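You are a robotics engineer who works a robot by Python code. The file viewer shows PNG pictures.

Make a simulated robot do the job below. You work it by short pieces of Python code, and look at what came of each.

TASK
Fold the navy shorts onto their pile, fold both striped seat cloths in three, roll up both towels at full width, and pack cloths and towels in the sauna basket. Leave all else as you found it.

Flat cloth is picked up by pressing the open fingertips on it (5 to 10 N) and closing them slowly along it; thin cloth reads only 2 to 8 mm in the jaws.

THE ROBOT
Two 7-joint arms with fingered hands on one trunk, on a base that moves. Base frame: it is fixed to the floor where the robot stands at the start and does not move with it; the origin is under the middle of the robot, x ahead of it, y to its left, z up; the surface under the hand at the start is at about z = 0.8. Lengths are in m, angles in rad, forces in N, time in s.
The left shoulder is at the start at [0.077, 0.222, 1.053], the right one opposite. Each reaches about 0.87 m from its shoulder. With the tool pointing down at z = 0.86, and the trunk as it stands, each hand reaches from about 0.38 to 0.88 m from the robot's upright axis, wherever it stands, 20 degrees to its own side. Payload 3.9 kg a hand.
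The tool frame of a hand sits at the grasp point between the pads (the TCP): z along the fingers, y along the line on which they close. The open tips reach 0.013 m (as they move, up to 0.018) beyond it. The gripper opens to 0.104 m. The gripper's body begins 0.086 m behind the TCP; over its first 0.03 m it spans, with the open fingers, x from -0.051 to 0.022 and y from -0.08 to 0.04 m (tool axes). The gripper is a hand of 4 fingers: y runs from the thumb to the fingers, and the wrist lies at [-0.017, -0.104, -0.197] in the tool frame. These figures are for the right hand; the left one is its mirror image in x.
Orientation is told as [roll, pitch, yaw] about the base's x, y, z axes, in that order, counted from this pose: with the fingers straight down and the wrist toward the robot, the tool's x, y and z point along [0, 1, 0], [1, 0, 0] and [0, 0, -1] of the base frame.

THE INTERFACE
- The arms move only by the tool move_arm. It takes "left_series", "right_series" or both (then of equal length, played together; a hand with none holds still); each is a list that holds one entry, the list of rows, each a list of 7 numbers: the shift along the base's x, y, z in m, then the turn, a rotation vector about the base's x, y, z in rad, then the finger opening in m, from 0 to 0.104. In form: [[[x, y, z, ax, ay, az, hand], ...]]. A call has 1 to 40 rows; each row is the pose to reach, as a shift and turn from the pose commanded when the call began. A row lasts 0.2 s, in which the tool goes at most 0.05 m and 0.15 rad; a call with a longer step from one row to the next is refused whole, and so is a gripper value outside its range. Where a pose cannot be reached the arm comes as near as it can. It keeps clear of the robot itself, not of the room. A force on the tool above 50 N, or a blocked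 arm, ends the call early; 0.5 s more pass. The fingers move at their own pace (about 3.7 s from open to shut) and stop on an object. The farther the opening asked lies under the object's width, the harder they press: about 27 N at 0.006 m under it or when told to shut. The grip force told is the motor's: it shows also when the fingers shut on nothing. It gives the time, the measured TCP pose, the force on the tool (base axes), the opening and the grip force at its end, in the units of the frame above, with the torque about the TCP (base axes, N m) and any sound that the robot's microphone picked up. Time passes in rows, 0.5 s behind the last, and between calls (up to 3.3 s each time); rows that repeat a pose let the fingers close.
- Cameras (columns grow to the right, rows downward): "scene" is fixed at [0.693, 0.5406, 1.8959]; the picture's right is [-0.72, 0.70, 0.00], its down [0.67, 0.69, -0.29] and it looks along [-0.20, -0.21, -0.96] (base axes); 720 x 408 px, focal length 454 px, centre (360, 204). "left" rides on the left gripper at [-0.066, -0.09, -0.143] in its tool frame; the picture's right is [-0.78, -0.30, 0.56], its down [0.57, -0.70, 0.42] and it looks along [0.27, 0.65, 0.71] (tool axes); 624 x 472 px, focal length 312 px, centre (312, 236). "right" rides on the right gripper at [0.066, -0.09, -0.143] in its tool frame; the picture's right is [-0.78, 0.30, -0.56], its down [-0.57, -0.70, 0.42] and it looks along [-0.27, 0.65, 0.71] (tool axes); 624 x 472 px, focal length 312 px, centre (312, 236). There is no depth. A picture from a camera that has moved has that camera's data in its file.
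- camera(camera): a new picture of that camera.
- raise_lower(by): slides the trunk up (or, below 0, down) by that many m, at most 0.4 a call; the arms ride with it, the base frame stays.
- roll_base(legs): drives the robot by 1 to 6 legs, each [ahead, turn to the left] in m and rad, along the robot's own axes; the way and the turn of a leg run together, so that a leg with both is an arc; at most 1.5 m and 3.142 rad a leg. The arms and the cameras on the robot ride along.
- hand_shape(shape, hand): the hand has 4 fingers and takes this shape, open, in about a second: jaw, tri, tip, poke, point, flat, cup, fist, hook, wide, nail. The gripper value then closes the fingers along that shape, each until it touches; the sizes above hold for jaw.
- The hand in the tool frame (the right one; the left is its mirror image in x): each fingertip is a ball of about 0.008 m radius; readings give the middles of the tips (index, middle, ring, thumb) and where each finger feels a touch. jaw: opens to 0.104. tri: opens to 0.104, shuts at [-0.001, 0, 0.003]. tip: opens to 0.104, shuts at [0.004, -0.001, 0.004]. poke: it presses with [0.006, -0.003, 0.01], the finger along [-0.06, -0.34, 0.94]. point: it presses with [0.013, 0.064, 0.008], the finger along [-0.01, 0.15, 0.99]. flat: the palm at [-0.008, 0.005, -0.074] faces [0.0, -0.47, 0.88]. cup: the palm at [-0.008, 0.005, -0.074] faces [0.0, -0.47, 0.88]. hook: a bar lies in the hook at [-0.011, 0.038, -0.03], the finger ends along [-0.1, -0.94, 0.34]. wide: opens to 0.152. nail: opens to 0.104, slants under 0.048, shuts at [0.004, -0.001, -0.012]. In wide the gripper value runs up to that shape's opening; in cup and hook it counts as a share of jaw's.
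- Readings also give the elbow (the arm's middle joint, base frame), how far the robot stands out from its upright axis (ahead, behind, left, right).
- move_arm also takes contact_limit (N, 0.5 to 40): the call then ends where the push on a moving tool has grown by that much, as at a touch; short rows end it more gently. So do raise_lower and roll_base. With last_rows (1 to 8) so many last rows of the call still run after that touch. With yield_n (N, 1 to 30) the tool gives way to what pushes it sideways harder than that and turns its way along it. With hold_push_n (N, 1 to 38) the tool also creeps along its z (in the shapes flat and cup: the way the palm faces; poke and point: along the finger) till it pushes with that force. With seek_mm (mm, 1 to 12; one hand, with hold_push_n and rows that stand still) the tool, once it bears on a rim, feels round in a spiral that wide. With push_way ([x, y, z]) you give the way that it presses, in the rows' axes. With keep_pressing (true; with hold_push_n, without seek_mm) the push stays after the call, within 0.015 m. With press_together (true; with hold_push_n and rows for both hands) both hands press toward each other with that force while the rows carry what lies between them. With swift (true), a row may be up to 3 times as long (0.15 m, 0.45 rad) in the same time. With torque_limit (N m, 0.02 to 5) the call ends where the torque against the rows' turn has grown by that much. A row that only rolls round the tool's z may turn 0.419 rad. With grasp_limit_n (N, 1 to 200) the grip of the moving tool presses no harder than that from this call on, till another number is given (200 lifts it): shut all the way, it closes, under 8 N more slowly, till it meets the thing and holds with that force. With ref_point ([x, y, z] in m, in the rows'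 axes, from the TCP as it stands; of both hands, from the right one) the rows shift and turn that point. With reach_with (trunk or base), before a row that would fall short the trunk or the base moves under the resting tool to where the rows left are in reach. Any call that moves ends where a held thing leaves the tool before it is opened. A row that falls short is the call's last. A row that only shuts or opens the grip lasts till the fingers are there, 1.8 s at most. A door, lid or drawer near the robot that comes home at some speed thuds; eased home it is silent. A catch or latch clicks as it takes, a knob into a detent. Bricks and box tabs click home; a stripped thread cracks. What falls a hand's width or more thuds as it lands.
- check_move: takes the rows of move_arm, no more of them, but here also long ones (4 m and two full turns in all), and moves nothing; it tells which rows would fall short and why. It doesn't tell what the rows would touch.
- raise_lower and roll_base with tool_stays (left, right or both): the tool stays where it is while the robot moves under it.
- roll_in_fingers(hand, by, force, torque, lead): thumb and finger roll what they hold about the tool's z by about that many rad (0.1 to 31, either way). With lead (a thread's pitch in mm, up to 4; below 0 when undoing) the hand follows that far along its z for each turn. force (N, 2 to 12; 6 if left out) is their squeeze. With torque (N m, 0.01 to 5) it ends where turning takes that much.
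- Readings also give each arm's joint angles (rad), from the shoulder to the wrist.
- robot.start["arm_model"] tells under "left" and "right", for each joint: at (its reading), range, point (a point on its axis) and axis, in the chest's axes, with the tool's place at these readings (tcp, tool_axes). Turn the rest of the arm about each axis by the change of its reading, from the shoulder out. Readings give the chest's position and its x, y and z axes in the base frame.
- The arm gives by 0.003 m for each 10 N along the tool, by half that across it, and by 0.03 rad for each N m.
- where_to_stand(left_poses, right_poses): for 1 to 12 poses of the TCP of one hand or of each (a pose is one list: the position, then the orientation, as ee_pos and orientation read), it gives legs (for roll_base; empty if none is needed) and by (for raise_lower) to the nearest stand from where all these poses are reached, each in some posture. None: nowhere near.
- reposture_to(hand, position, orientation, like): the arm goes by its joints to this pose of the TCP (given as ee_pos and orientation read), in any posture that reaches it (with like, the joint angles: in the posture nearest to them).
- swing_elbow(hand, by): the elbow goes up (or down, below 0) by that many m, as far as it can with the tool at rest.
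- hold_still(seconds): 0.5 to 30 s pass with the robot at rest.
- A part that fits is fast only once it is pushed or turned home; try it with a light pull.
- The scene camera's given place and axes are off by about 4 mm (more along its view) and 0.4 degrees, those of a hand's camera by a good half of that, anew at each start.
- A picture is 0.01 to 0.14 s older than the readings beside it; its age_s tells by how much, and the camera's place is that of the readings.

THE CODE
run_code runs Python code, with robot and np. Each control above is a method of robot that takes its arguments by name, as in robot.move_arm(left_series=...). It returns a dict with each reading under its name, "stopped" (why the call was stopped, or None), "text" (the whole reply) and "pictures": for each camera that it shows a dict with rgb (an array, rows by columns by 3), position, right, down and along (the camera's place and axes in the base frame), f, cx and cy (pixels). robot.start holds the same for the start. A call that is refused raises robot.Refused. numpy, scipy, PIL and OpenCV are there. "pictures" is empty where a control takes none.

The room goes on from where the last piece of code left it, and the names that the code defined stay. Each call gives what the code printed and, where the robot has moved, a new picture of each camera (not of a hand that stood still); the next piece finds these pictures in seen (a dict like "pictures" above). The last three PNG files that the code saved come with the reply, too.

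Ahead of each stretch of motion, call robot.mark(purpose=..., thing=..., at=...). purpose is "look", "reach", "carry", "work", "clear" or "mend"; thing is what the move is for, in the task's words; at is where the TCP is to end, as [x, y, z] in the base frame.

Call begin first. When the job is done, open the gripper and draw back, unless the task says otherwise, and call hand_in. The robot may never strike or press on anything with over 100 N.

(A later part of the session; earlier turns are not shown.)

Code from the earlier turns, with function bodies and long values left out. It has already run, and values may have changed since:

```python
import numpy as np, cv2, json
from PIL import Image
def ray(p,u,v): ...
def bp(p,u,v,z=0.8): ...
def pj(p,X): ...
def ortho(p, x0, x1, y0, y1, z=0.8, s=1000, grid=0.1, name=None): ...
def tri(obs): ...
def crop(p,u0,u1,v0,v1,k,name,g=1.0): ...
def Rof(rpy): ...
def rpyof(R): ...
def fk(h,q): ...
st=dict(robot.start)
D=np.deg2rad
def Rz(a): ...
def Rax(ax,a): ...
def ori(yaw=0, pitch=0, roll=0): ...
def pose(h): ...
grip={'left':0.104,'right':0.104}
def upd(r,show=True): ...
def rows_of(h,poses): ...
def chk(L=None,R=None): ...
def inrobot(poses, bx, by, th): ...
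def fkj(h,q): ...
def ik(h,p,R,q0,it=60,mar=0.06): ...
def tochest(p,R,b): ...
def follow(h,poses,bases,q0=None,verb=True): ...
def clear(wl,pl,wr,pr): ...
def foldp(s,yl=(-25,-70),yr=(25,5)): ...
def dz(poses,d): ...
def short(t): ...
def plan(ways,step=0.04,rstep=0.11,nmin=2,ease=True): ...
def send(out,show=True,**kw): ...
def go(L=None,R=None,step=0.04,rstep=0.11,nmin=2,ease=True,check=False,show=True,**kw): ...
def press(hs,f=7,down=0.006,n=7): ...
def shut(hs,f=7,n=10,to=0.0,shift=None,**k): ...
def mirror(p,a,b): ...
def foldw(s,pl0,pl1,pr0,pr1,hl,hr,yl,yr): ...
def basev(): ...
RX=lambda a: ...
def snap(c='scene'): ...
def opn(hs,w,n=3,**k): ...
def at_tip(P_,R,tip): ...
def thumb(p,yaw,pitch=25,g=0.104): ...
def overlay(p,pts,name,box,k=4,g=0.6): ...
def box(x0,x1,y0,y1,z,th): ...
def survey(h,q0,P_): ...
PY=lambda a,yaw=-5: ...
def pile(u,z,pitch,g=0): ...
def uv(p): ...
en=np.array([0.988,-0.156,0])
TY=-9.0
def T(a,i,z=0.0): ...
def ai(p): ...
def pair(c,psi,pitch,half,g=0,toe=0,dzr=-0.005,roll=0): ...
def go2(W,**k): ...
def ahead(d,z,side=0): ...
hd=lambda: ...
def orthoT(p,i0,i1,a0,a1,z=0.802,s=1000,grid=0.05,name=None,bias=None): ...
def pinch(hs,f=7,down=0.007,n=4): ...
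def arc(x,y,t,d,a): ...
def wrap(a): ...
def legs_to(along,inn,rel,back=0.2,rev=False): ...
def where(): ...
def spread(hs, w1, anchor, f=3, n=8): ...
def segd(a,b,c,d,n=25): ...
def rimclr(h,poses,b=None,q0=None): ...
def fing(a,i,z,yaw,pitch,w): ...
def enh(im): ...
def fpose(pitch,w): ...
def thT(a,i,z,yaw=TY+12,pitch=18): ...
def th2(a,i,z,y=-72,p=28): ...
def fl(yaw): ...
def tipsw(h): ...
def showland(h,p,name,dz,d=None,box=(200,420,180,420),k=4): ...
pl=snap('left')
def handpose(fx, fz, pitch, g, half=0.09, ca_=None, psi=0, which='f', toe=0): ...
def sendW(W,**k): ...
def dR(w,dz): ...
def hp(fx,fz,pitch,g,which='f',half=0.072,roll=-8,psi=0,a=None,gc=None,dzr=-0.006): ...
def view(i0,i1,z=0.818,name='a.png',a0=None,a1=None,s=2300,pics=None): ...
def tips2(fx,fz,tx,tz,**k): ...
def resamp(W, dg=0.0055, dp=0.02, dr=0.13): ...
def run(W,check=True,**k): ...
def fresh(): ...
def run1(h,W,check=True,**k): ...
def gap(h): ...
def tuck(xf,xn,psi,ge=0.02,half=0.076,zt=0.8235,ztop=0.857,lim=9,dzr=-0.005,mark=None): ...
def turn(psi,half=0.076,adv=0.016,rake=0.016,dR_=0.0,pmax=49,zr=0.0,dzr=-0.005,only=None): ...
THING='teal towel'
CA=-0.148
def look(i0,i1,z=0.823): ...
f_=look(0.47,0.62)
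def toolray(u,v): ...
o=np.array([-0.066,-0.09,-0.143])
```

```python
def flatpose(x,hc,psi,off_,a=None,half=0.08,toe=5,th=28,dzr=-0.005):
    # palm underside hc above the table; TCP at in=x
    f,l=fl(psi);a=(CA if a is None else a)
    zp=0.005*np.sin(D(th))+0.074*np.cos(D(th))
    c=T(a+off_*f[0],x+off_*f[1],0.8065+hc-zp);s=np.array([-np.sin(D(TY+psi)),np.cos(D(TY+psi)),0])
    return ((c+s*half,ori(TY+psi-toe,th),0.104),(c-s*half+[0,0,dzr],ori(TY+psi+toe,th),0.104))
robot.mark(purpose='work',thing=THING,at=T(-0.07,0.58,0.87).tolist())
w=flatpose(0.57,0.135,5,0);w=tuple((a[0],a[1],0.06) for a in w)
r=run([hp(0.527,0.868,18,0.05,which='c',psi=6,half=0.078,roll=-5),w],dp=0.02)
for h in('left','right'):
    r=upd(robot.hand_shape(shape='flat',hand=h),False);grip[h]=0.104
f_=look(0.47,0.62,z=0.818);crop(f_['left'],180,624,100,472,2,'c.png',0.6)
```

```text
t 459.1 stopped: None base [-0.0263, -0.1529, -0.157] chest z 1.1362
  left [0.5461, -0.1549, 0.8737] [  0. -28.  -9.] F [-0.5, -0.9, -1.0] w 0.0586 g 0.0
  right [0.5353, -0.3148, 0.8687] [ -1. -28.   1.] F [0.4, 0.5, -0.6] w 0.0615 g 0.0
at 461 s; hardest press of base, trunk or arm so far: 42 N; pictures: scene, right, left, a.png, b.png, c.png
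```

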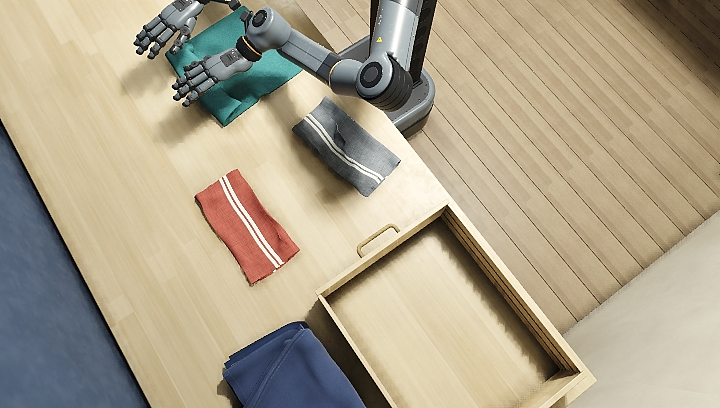

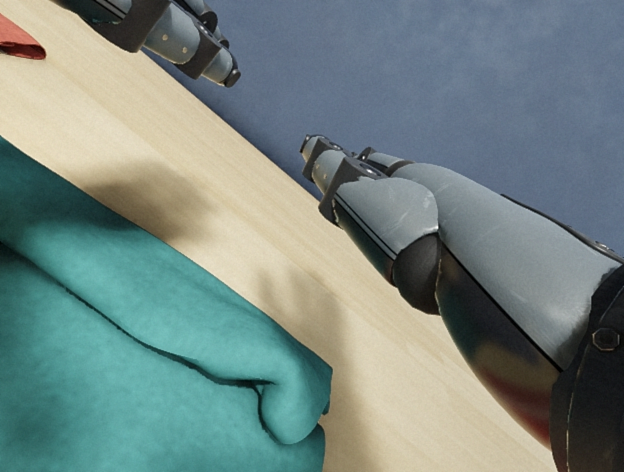

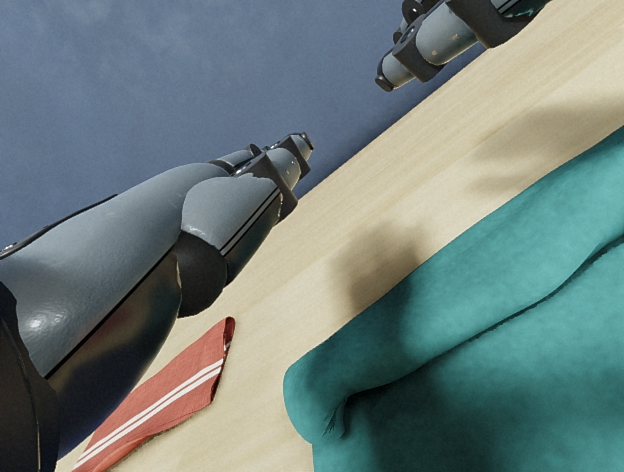

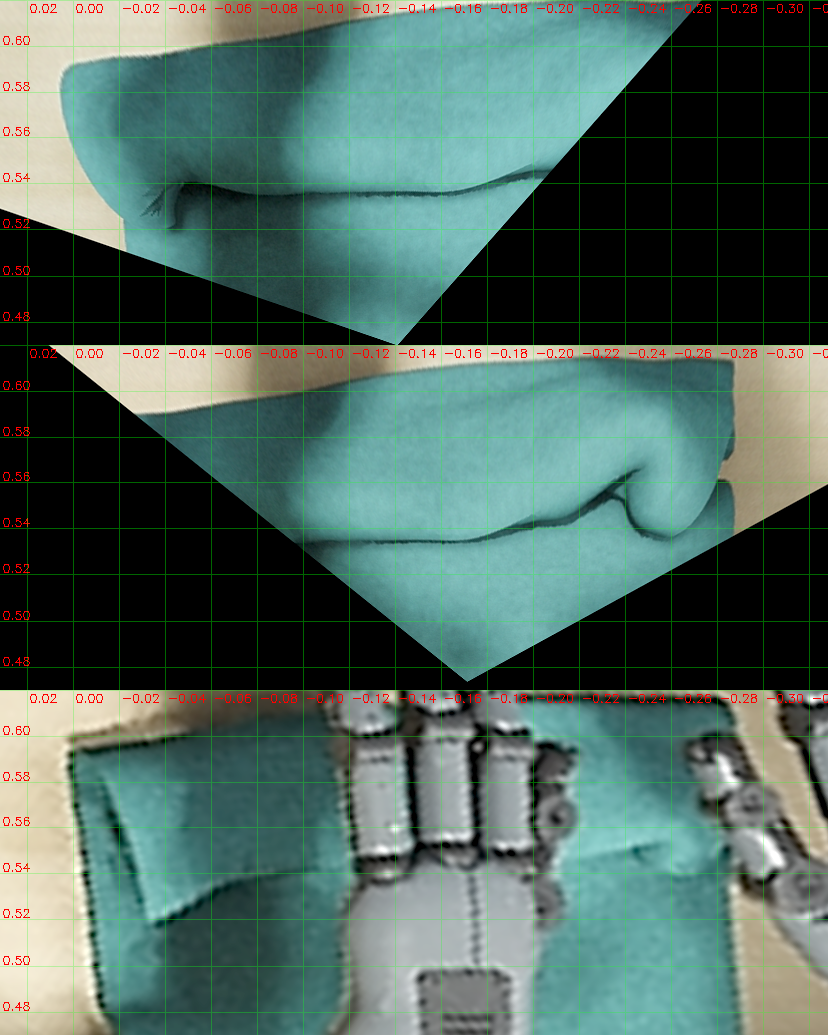

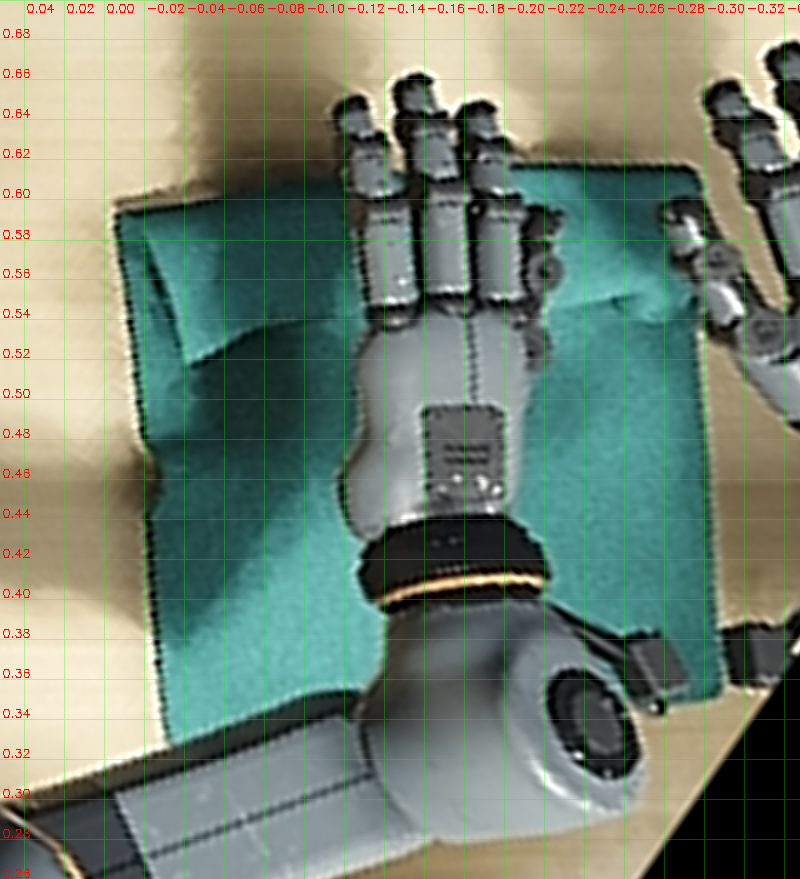

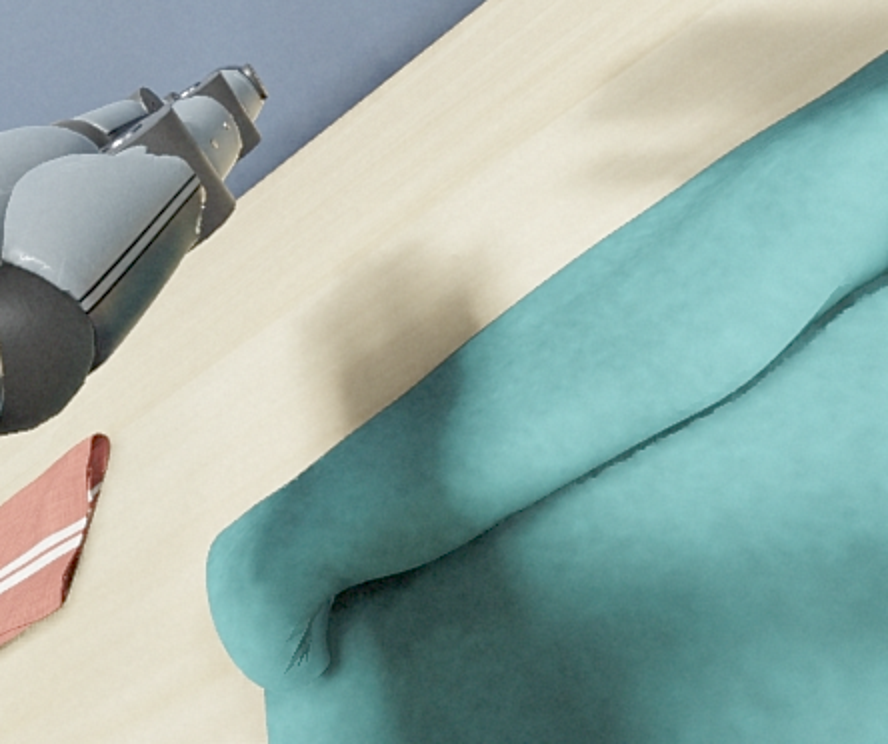

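```python
x0=0.575
def stroke(x0,o0,adv,h0,h1,psi,n=None,**k):
    # roll centre starts at in=x0 under hand offset o0 (from TCP); returns waypoints
    W=[]
    for s in np.linspace(0,adv,n or max(2,int(adv/0.02)+1)):
        o=o0+s;extra=np.interp(o,[-0.03,0.07],[0,0.008])
        W.append(flatpose(x0,h0+(h1-h0)*s/adv+extra,psi,-o0-2*s,**k))
    return W
W=stroke(x0,-0.07,0.135,0.024,0.031,5)
Wall=[flatpose(x0,0.06,5,0.07)]+W
X=resamp(Wall,dp=0.03);print(len(X),[ai(x[0][0])[1] for x in X])
run(Wall,check='only',dp=0.03)
b=basev();print(b)
for back in(0,0.1,0.15):
    bb=np.array(b,float).copy();bb[0]-=back*en[0];bb[1]-=back*en[1]
    for h,i in(('left',0),):
        o=follow(h,[x[i] for x in X],bb,None,verb=False)
        print(back,[(round(e,3),round(q[3],2),round(w[3][2],2)) for q,e,w in o[::2]])
```

```text
14 [np.float64(0.584), np.float64(0.605), np.float64(0.626), np.float64(0.638), np.float64(0.633), np.float64(0.603), np.float64(0.574), np.float64(0.545), np.float64(0.515), np.float64(0.486), np.float64(0.457), np.float64(0.428), np.float64(0.398), np.float64(0.369)]
CHECK 14 every row is in reach
[-0.0263, -0.1529, -0.157, 1.1362]
0 [(np.float64(0.0), np.float64(2.07), np.float64(1.09)), (np.float64(0.0), np.float64(1.84), np.float64(1.07)), (np.float64(0.0), np.float64(1.68), np.float64(1.04)), (np.float64(0.0), np.float64(1.87), np.float64(1.04)), (np.float64(0.0), np.float64(2.03), np.float64(1.03)), (np.float64(0.0), np.float64(2.15), np.float64(1.02)), (np.float64(0.0), np.float64(2.25), np.float64(1.01))]
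0.1 [(np.float64(0.0), np.float64(1.72), np.float64(1.09)), (np.float64(0.0), np.float64(1.45), np.float64(1.06)), (np.float64(0.0), np.float64(1.27), np.float64(1.04)), (np.float64(0.0), np.float64(1.53), np.float64(1.04)), (np.float64(0.0), np.float64(1.74), np.float64(1.04)), (np.float64(0.0), np.float64(1.92), np.float64(1.03)), (np.float64(0.0), np.float64(2.07), np.float64(1.03))]
0.15 [(np.float64(0.0), np.float64(1.51), np.float64(1.08)), (np.float64(0.0), np.float64(1.19), np.float64(1.06)), (np.float64(0.0), np.float64(0.98), np.float64(1.03)), (np.float64(0.0), np.float64(1.31), np.float64(1.03)), (np.float64(0.0), np.float64(1.57), np.float64(1.04)), (np.float64(0.0), np.float64(1.78), np.float64(1.03)), (np.float64(0.0), np.float64(1.95), np.float64(1.03))]
at 461 s; hardest press of base, trunk or arm so far: 42 N; pictures: scene
```

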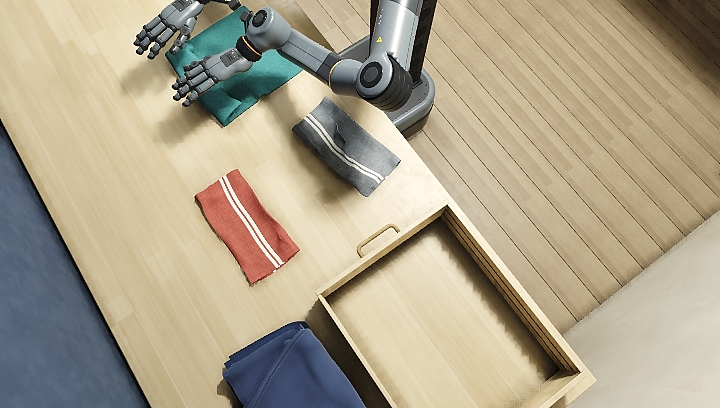

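```python
robot.mark(purpose='work',thing=THING,at=W[-1][0][0].tolist())
r=run([flatpose(x0,0.055,5,0.07)]+W[:3],dp=0.02,check=False)
print(ai(pose('left')[0]),ai(pose('right')[0]))
f_=fresh();orthoT(f_['scene'],0.26,0.70,CA-0.2,CA+0.2,z=0.805,s=2000,grid=0.02,name='b.png');crop(f_['scene'],150,290,10,145,7,'c.png',0.6)
```

```text
t 463.9 stopped: None base [-0.0263, -0.1529, -0.157] chest z 1.1377
  left [0.5307, -0.1547, 0.7653] [ -0. -28.  -9.] F [-0.1, -0.9, -0.7] w 0.096 g 0.1
  right [0.5194, -0.3145, 0.7605] [  0. -28.   1.] F [0.6, 0.3, -0.3] w 0.096 g 0.0
[-0.07   0.548  0.765] [-0.23   0.562  0.76 ]
at 464 s; hardest press of base, trunk or arm so far: 42 N; pictures: scene, right, left, b.png, c.png
```

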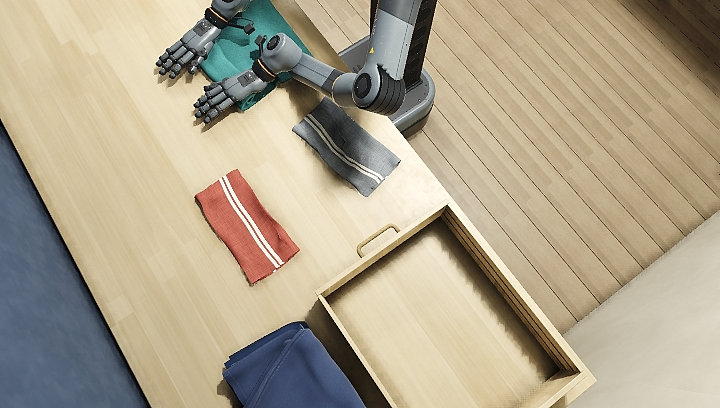

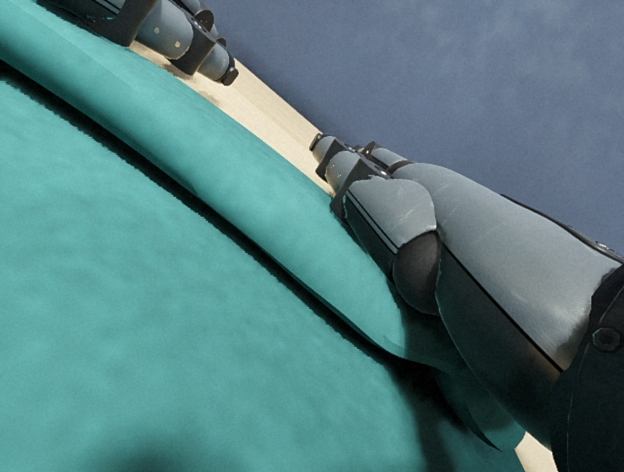

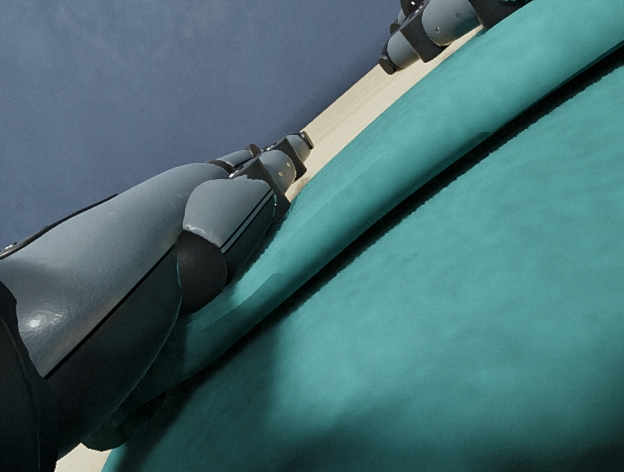

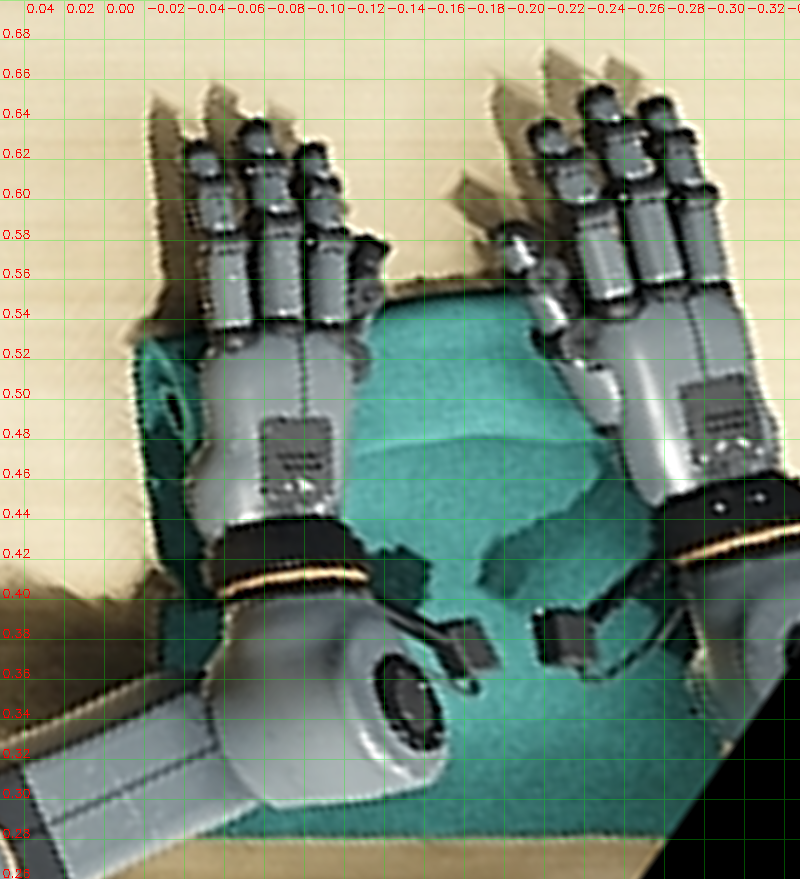

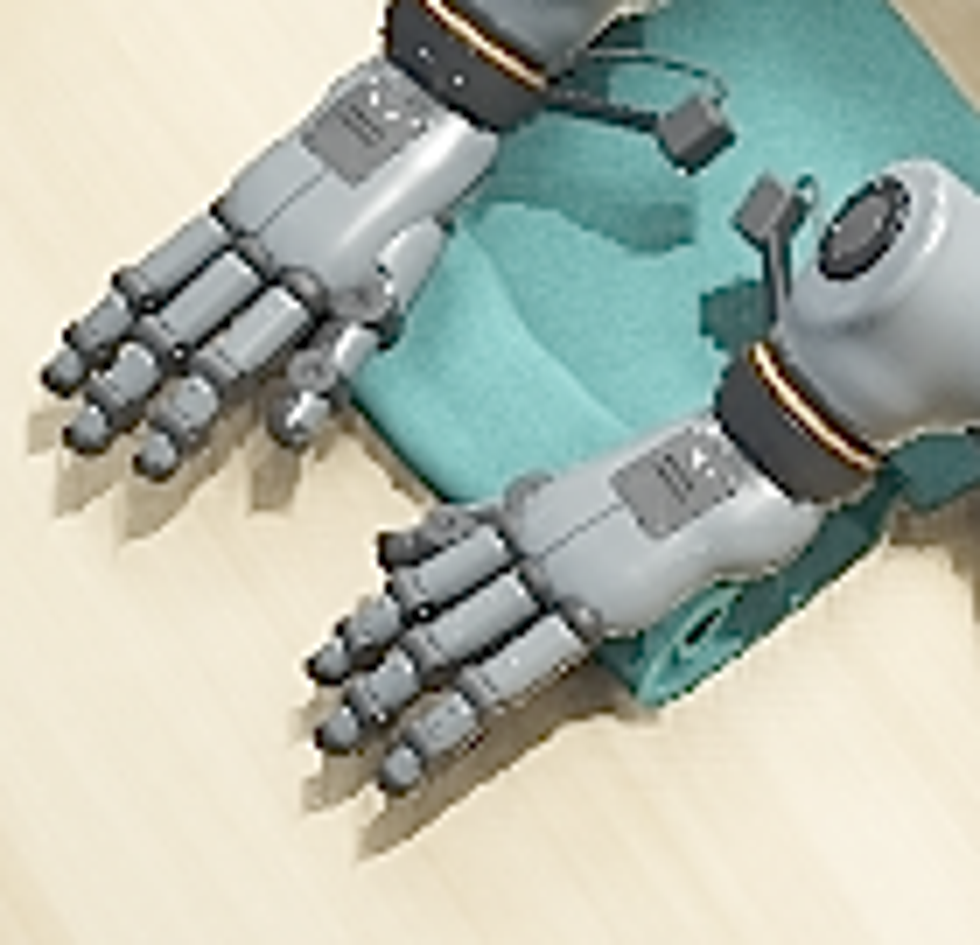

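```python
robot.mark(purpose='mend',thing=THING,at=T(-0.06,0.53,0.88).tolist())
r=run([flatpose(0.553,0.06,4,0),flatpose(0.535,0.14,3,0,half=0.09,toe=0)],dp=0.025)
f_=look(0.42,0.60,z=0.815);fA=f_
for h in('left','right'):
    r=upd(robot.hand_shape(shape='jaw',hand=h),False);grip[h]=0.104
crop(f_['scene'],170,310,0,135,7,'c.png',0.6)
```

```text
t 465.4 stopped: None base [-0.0263, -0.1529, -0.157] chest z 1.137
  left [0.5148, -0.14, 0.8789] [ -0. -28.  -6.] F [-0.4, -1.1, -1.1] w 0.096 g 0.0
  right [0.4962, -0.319, 0.8739] [ -0. -28.  -6.] F [0.4, 0.0, -0.5] w 0.096 g 0.1
at 467 s; hardest press of base, trunk or arm so far: 42 N; pictures: scene, right, left, a.png, b.png, c.png
```

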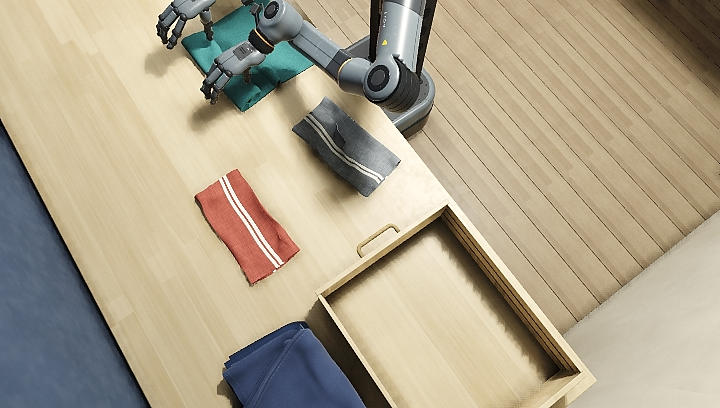

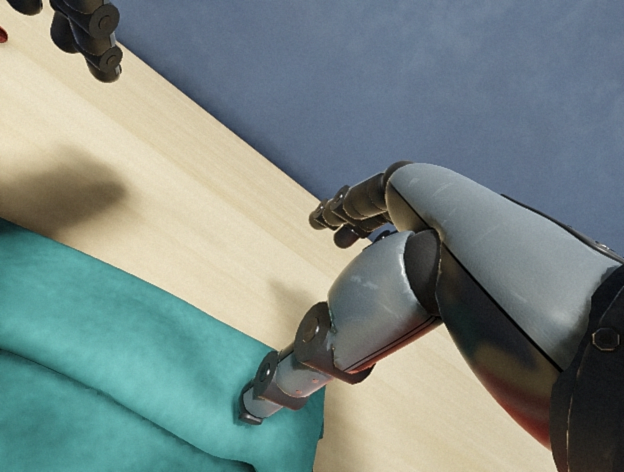

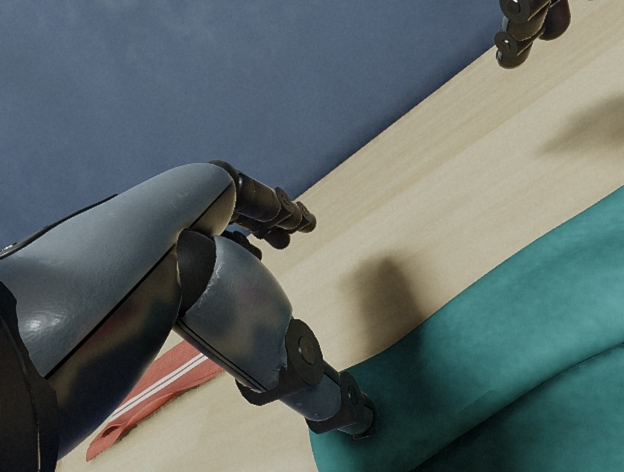

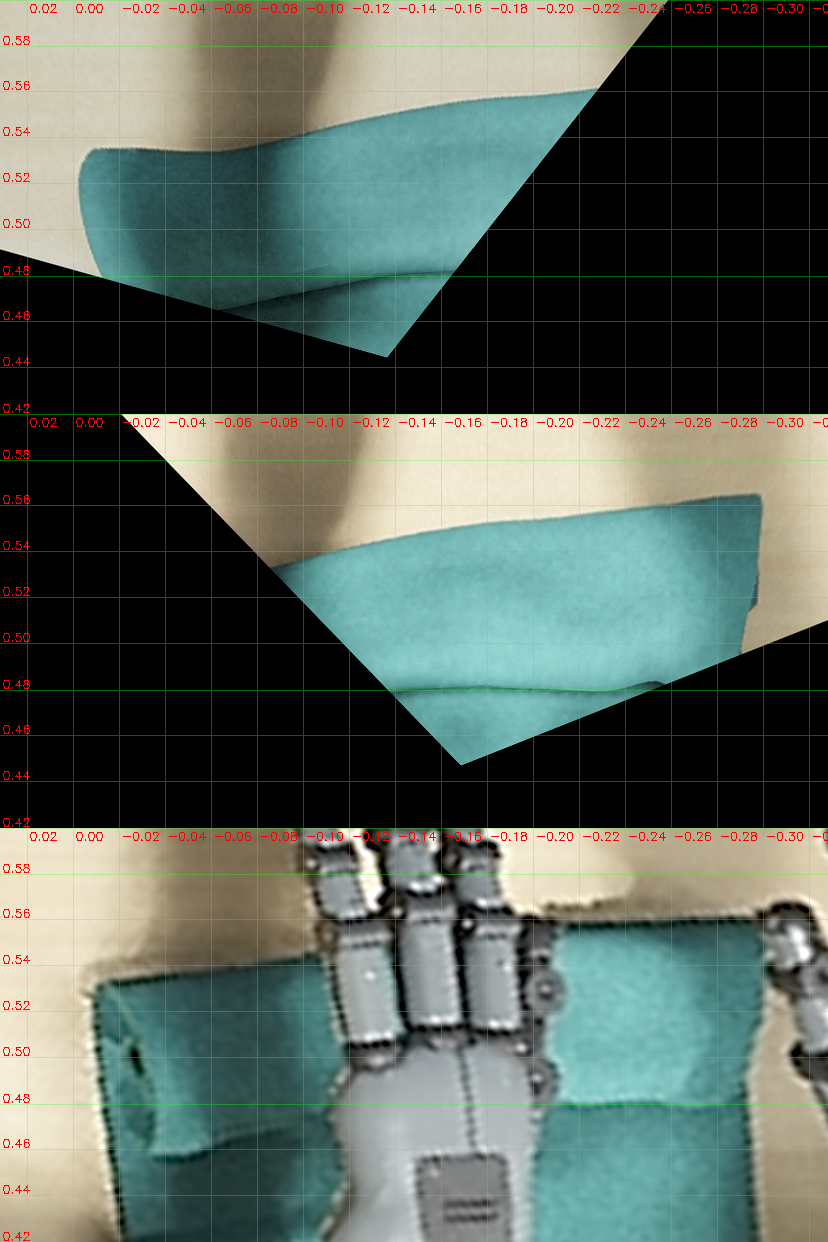

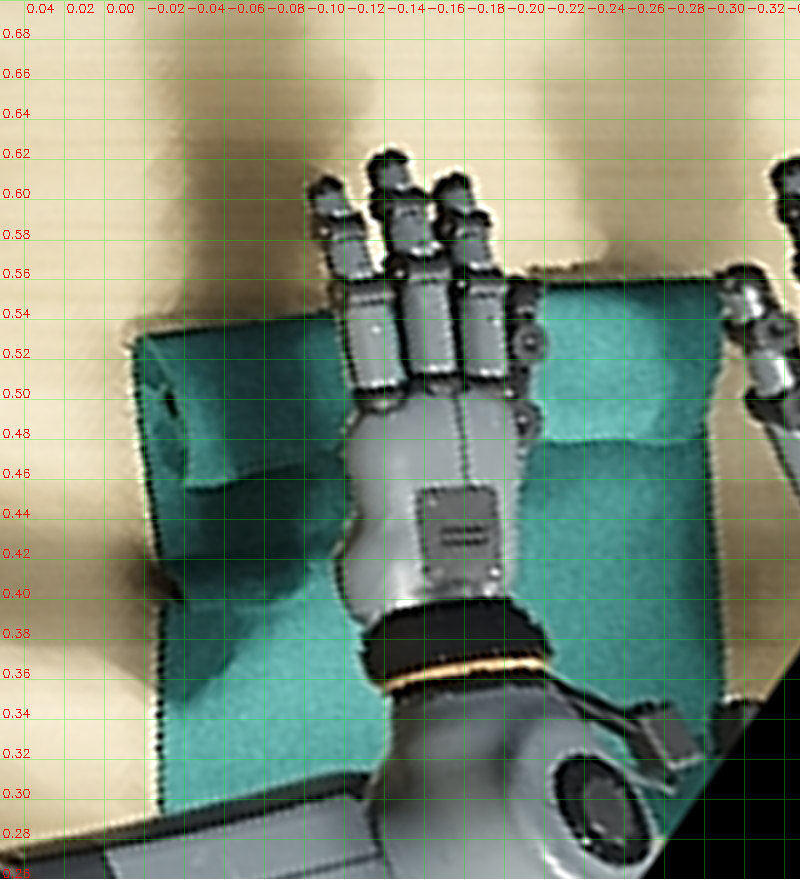

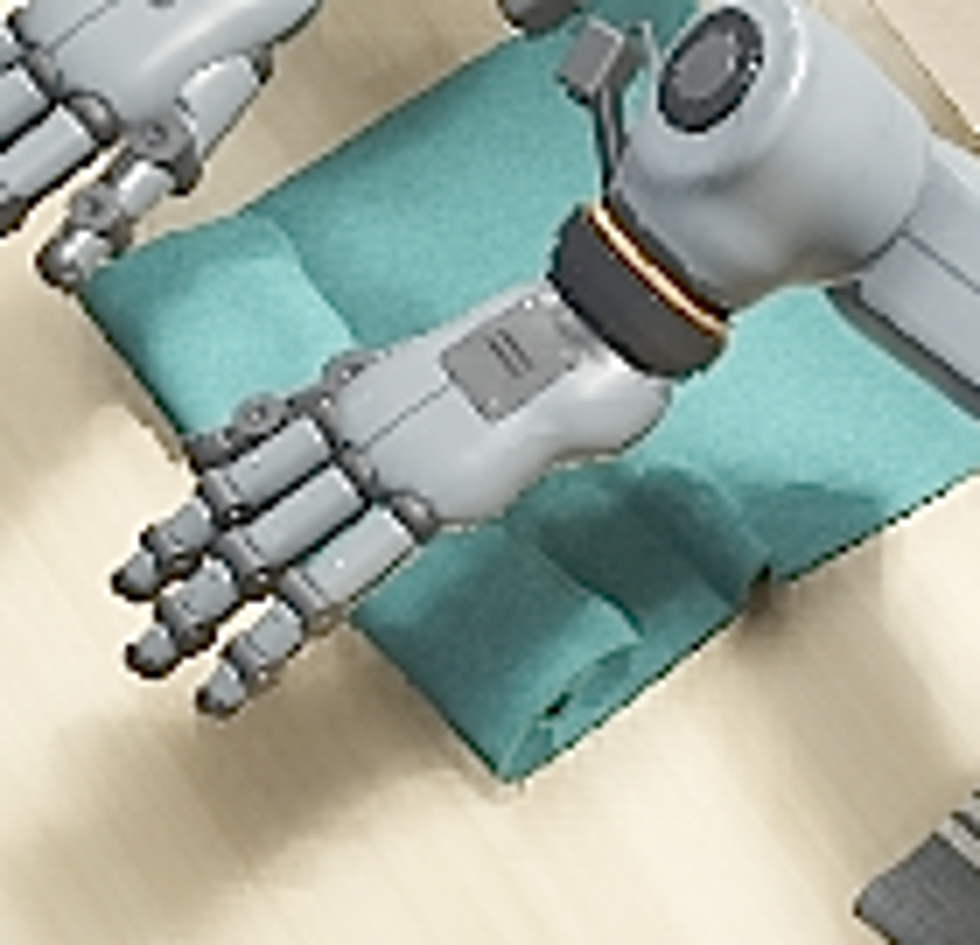

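```python
robot.mark(purpose='mend',thing=THING,at=T(-0.06,0.28,0.88).tolist())
r=upd(robot.roll_base(legs=[[-0.25,0.0]]));where()
f_=fresh()
a=orthoT(f_['left'],0.16,0.42,-0.36,0.04,z=0.805,s=2000,grid=0.02);b=orthoT(f_['right'],0.16,0.42,-0.36,0.04,z=0.799,s=2000,grid=0.02)
Image.fromarray(np.vstack([a,b])).save('a.png')
orthoT(f_['scene'],0.16,0.60,-0.36,0.1,z=0.802,s=2000,grid=0.02,name='b.png');
```

```text
t 470.0 stopped: None base [-0.2692, -0.1141, -0.159] chest z 1.137
  left [0.2719, -0.1015, 0.8793] [ -0. -28.  -6.] F [-0.5, -0.9, -1.1] w 0.0947 g 0.0
  right [0.253, -0.2804, 0.8739] [ -0. -28.  -6.] F [0.6, 0.2, -0.2] w 0.0972 g 0.0
base [-0.155 -0.248] rel -0.1 chest 1.137 elbows [0.278 0.03  1.089] [-0.59   0.012  1.06 ]
at 471 s; hardest press of base, trunk or arm so far: 42 N; pictures: scene, right, left, a.png, b.png
```

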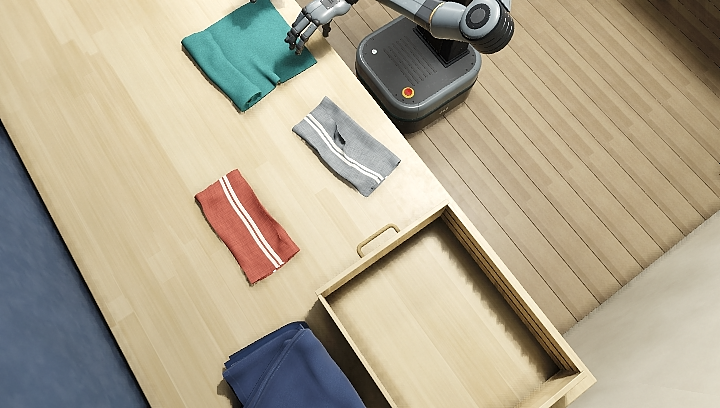

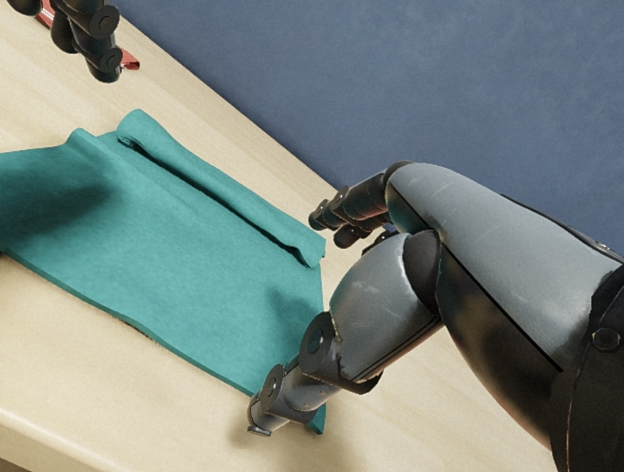

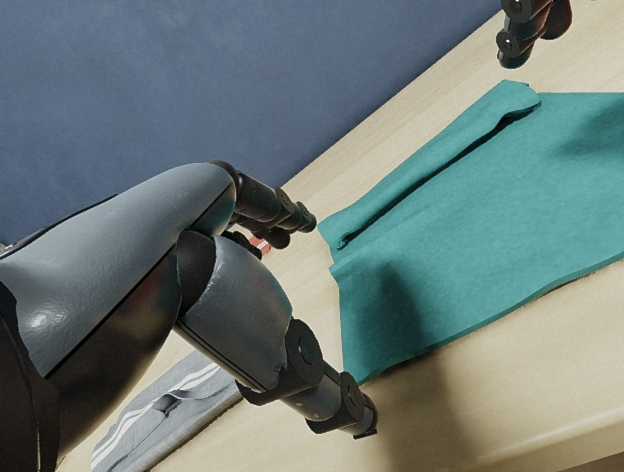

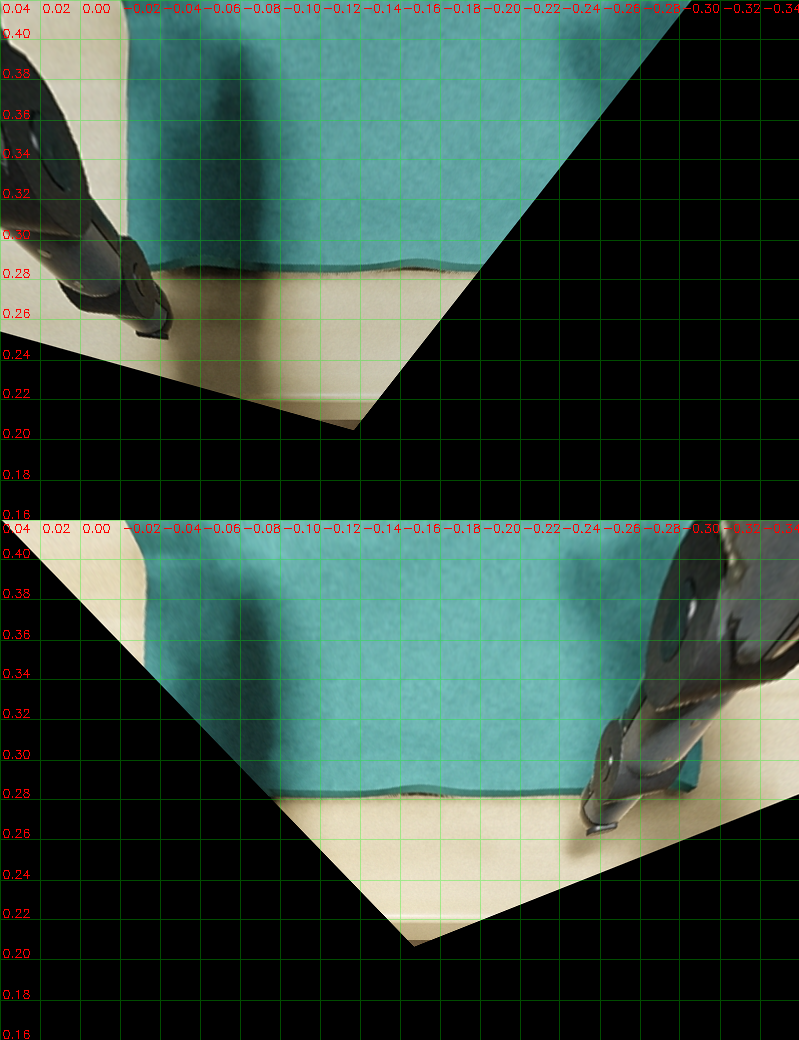

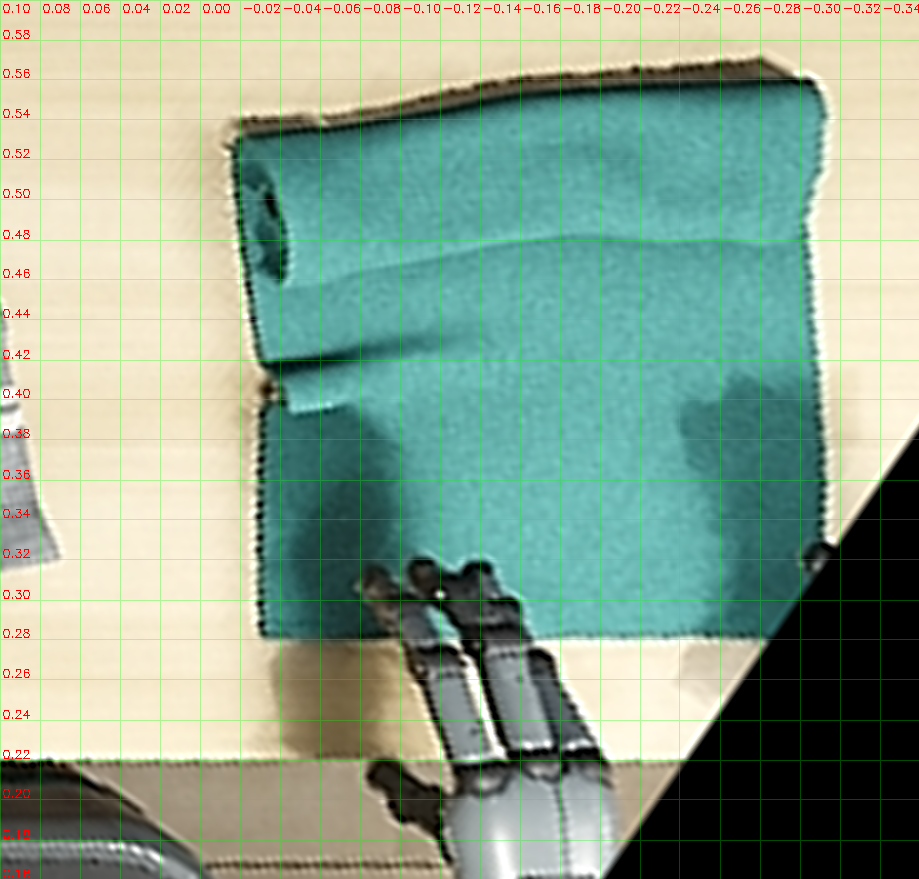

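```python
CA=-0.168;EDGE=0.218
K=dict(half=0.108,roll=0,dzr=-0.005,psi=0)
W=[tips2(0.322,0.865,0.245,0.855,**K),tips2(0.315,0.8235,0.263,0.829,**K)]
robot.mark(purpose='reach',thing=THING,at=W[-1][0][0].tolist())
r=run(W,dg=0.0056,show=False)
r=press(['left','right'],f=2.5,down=0.003,n=5)
for h in('left','right'):print([ai(t).tolist() for t in tipsw(h)])
```

```text
t 476.0 stopped: None base [-0.2692, -0.1141, -0.159] chest z 1.1363
  left [0.2776, -0.1048, 0.8233] [-0.  6. -9.] F [0.1, 0.5, 1.0] w 0.034 g 0.0
  right [0.2438, -0.3179, 0.8166] [ 0.  6. -9.] F [0.4, 0.5, 0.7] w 0.0336 g 0.1
[[-0.07, 0.315, 0.817], [-0.049, 0.315, 0.817], [-0.028, 0.315, 0.82], [-0.06, 0.265, 0.823]]
[[-0.267, 0.315, 0.809], [-0.287, 0.316, 0.809], [-0.307, 0.316, 0.813], [-0.276, 0.265, 0.816]]
at 476 s; hardest press of base, trunk or arm so far: 42 N; pictures: scene, right, left
```

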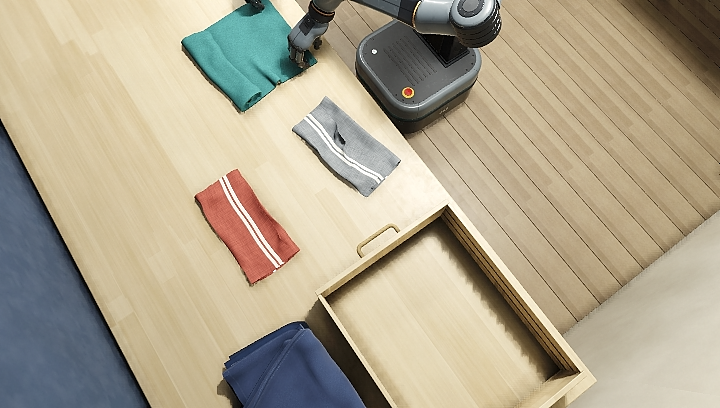

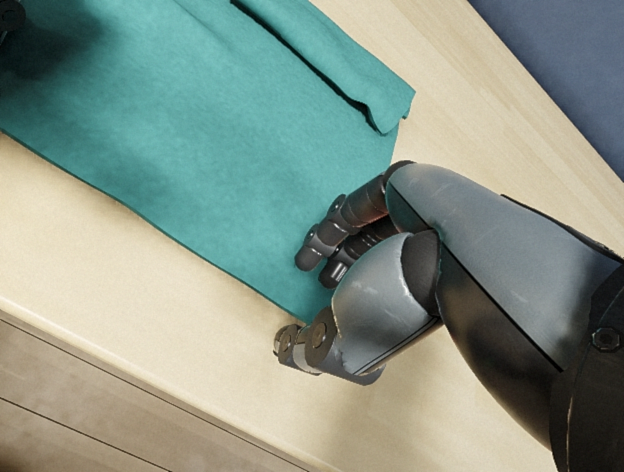

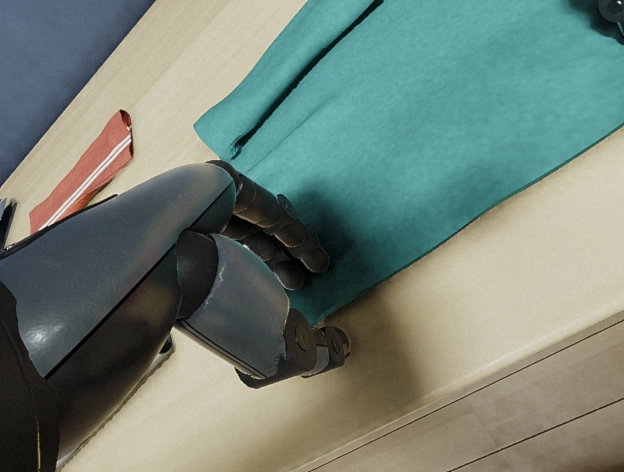

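```python
K=dict(half=0.108,roll=0,dzr=-0.0075,psi=0)
zf=0.8158
W=[hp(0.312,zf,-6,0.035,**K),hp(0.254,zf,-5,0.035,**K),hp(0.240,zf,18,0.035,**K),hp(0.220,zf,50,0.030,**K)]
robot.mark(purpose='work',thing=THING,at=W[-1][0][0].tolist())
r=run(W,dp=0.014,dr=0.125)
for h in('left','right'):print([ai(t).tolist() for t in tipsw(h)])
```

```text
t 479.0 stopped: None base [-0.2692, -0.1141, -0.159] chest z 1.1377
  left [0.1902, -0.0908, 0.8003] [  1. -50.  -9.] F [-0.3, -1.9, -1.5] w 0.0298 g 0.0
  right [0.1561, -0.3035, 0.7927] [  0. -50.  -9.] F [-0.2, 0.3, 1.1] w 0.0292 g 0.1
[[-0.069, 0.22, 0.815], [-0.049, 0.22, 0.815], [-0.029, 0.216, 0.817], [-0.06, 0.19, 0.781]]
[[-0.266, 0.219, 0.807], [-0.287, 0.219, 0.808], [-0.307, 0.215, 0.809], [-0.275, 0.191, 0.776]]
at 479 s; hardest press of base, trunk or arm so far: 42 N; pictures: scene, right, left
```

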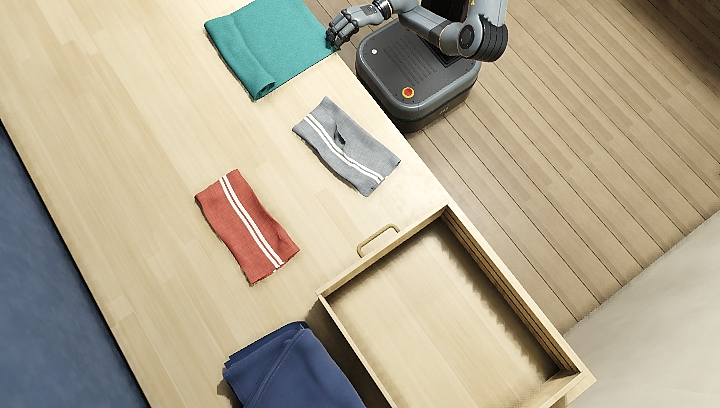

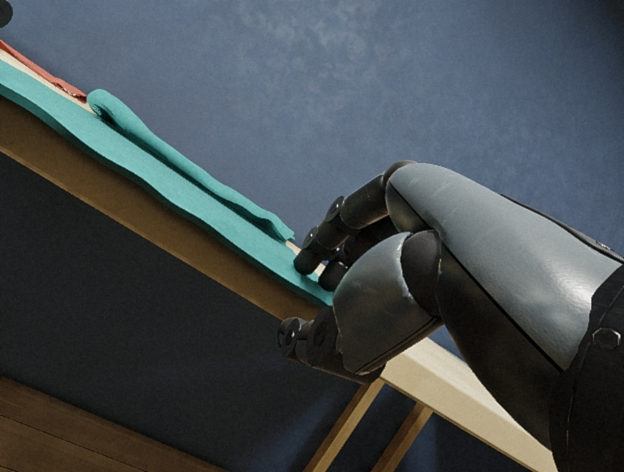

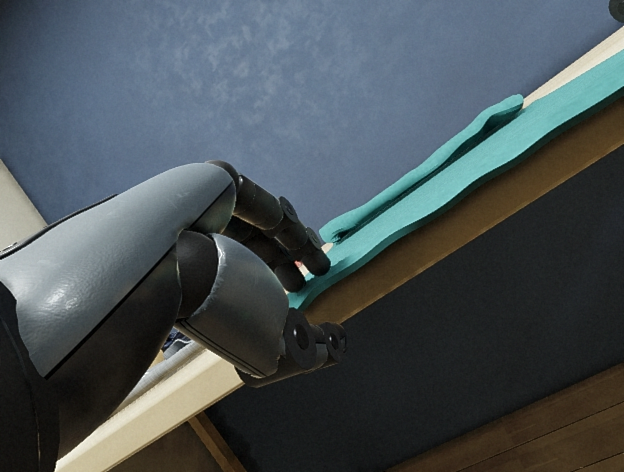

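```python
orthoT(seen['scene'],0.14,0.56,-0.32,0.04,z=0.802,s=2200,grid=0.02,name='a.png');
crop(seen['left'],260,440,190,380,5,'b.png',0.6);crop(seen['right'],200,380,190,380,5,'c.png',0.6)
```

```text
at 479 s; hardest press of base, trunk or arm so far: 42 N; pictures: a.png, b.png, c.png
```

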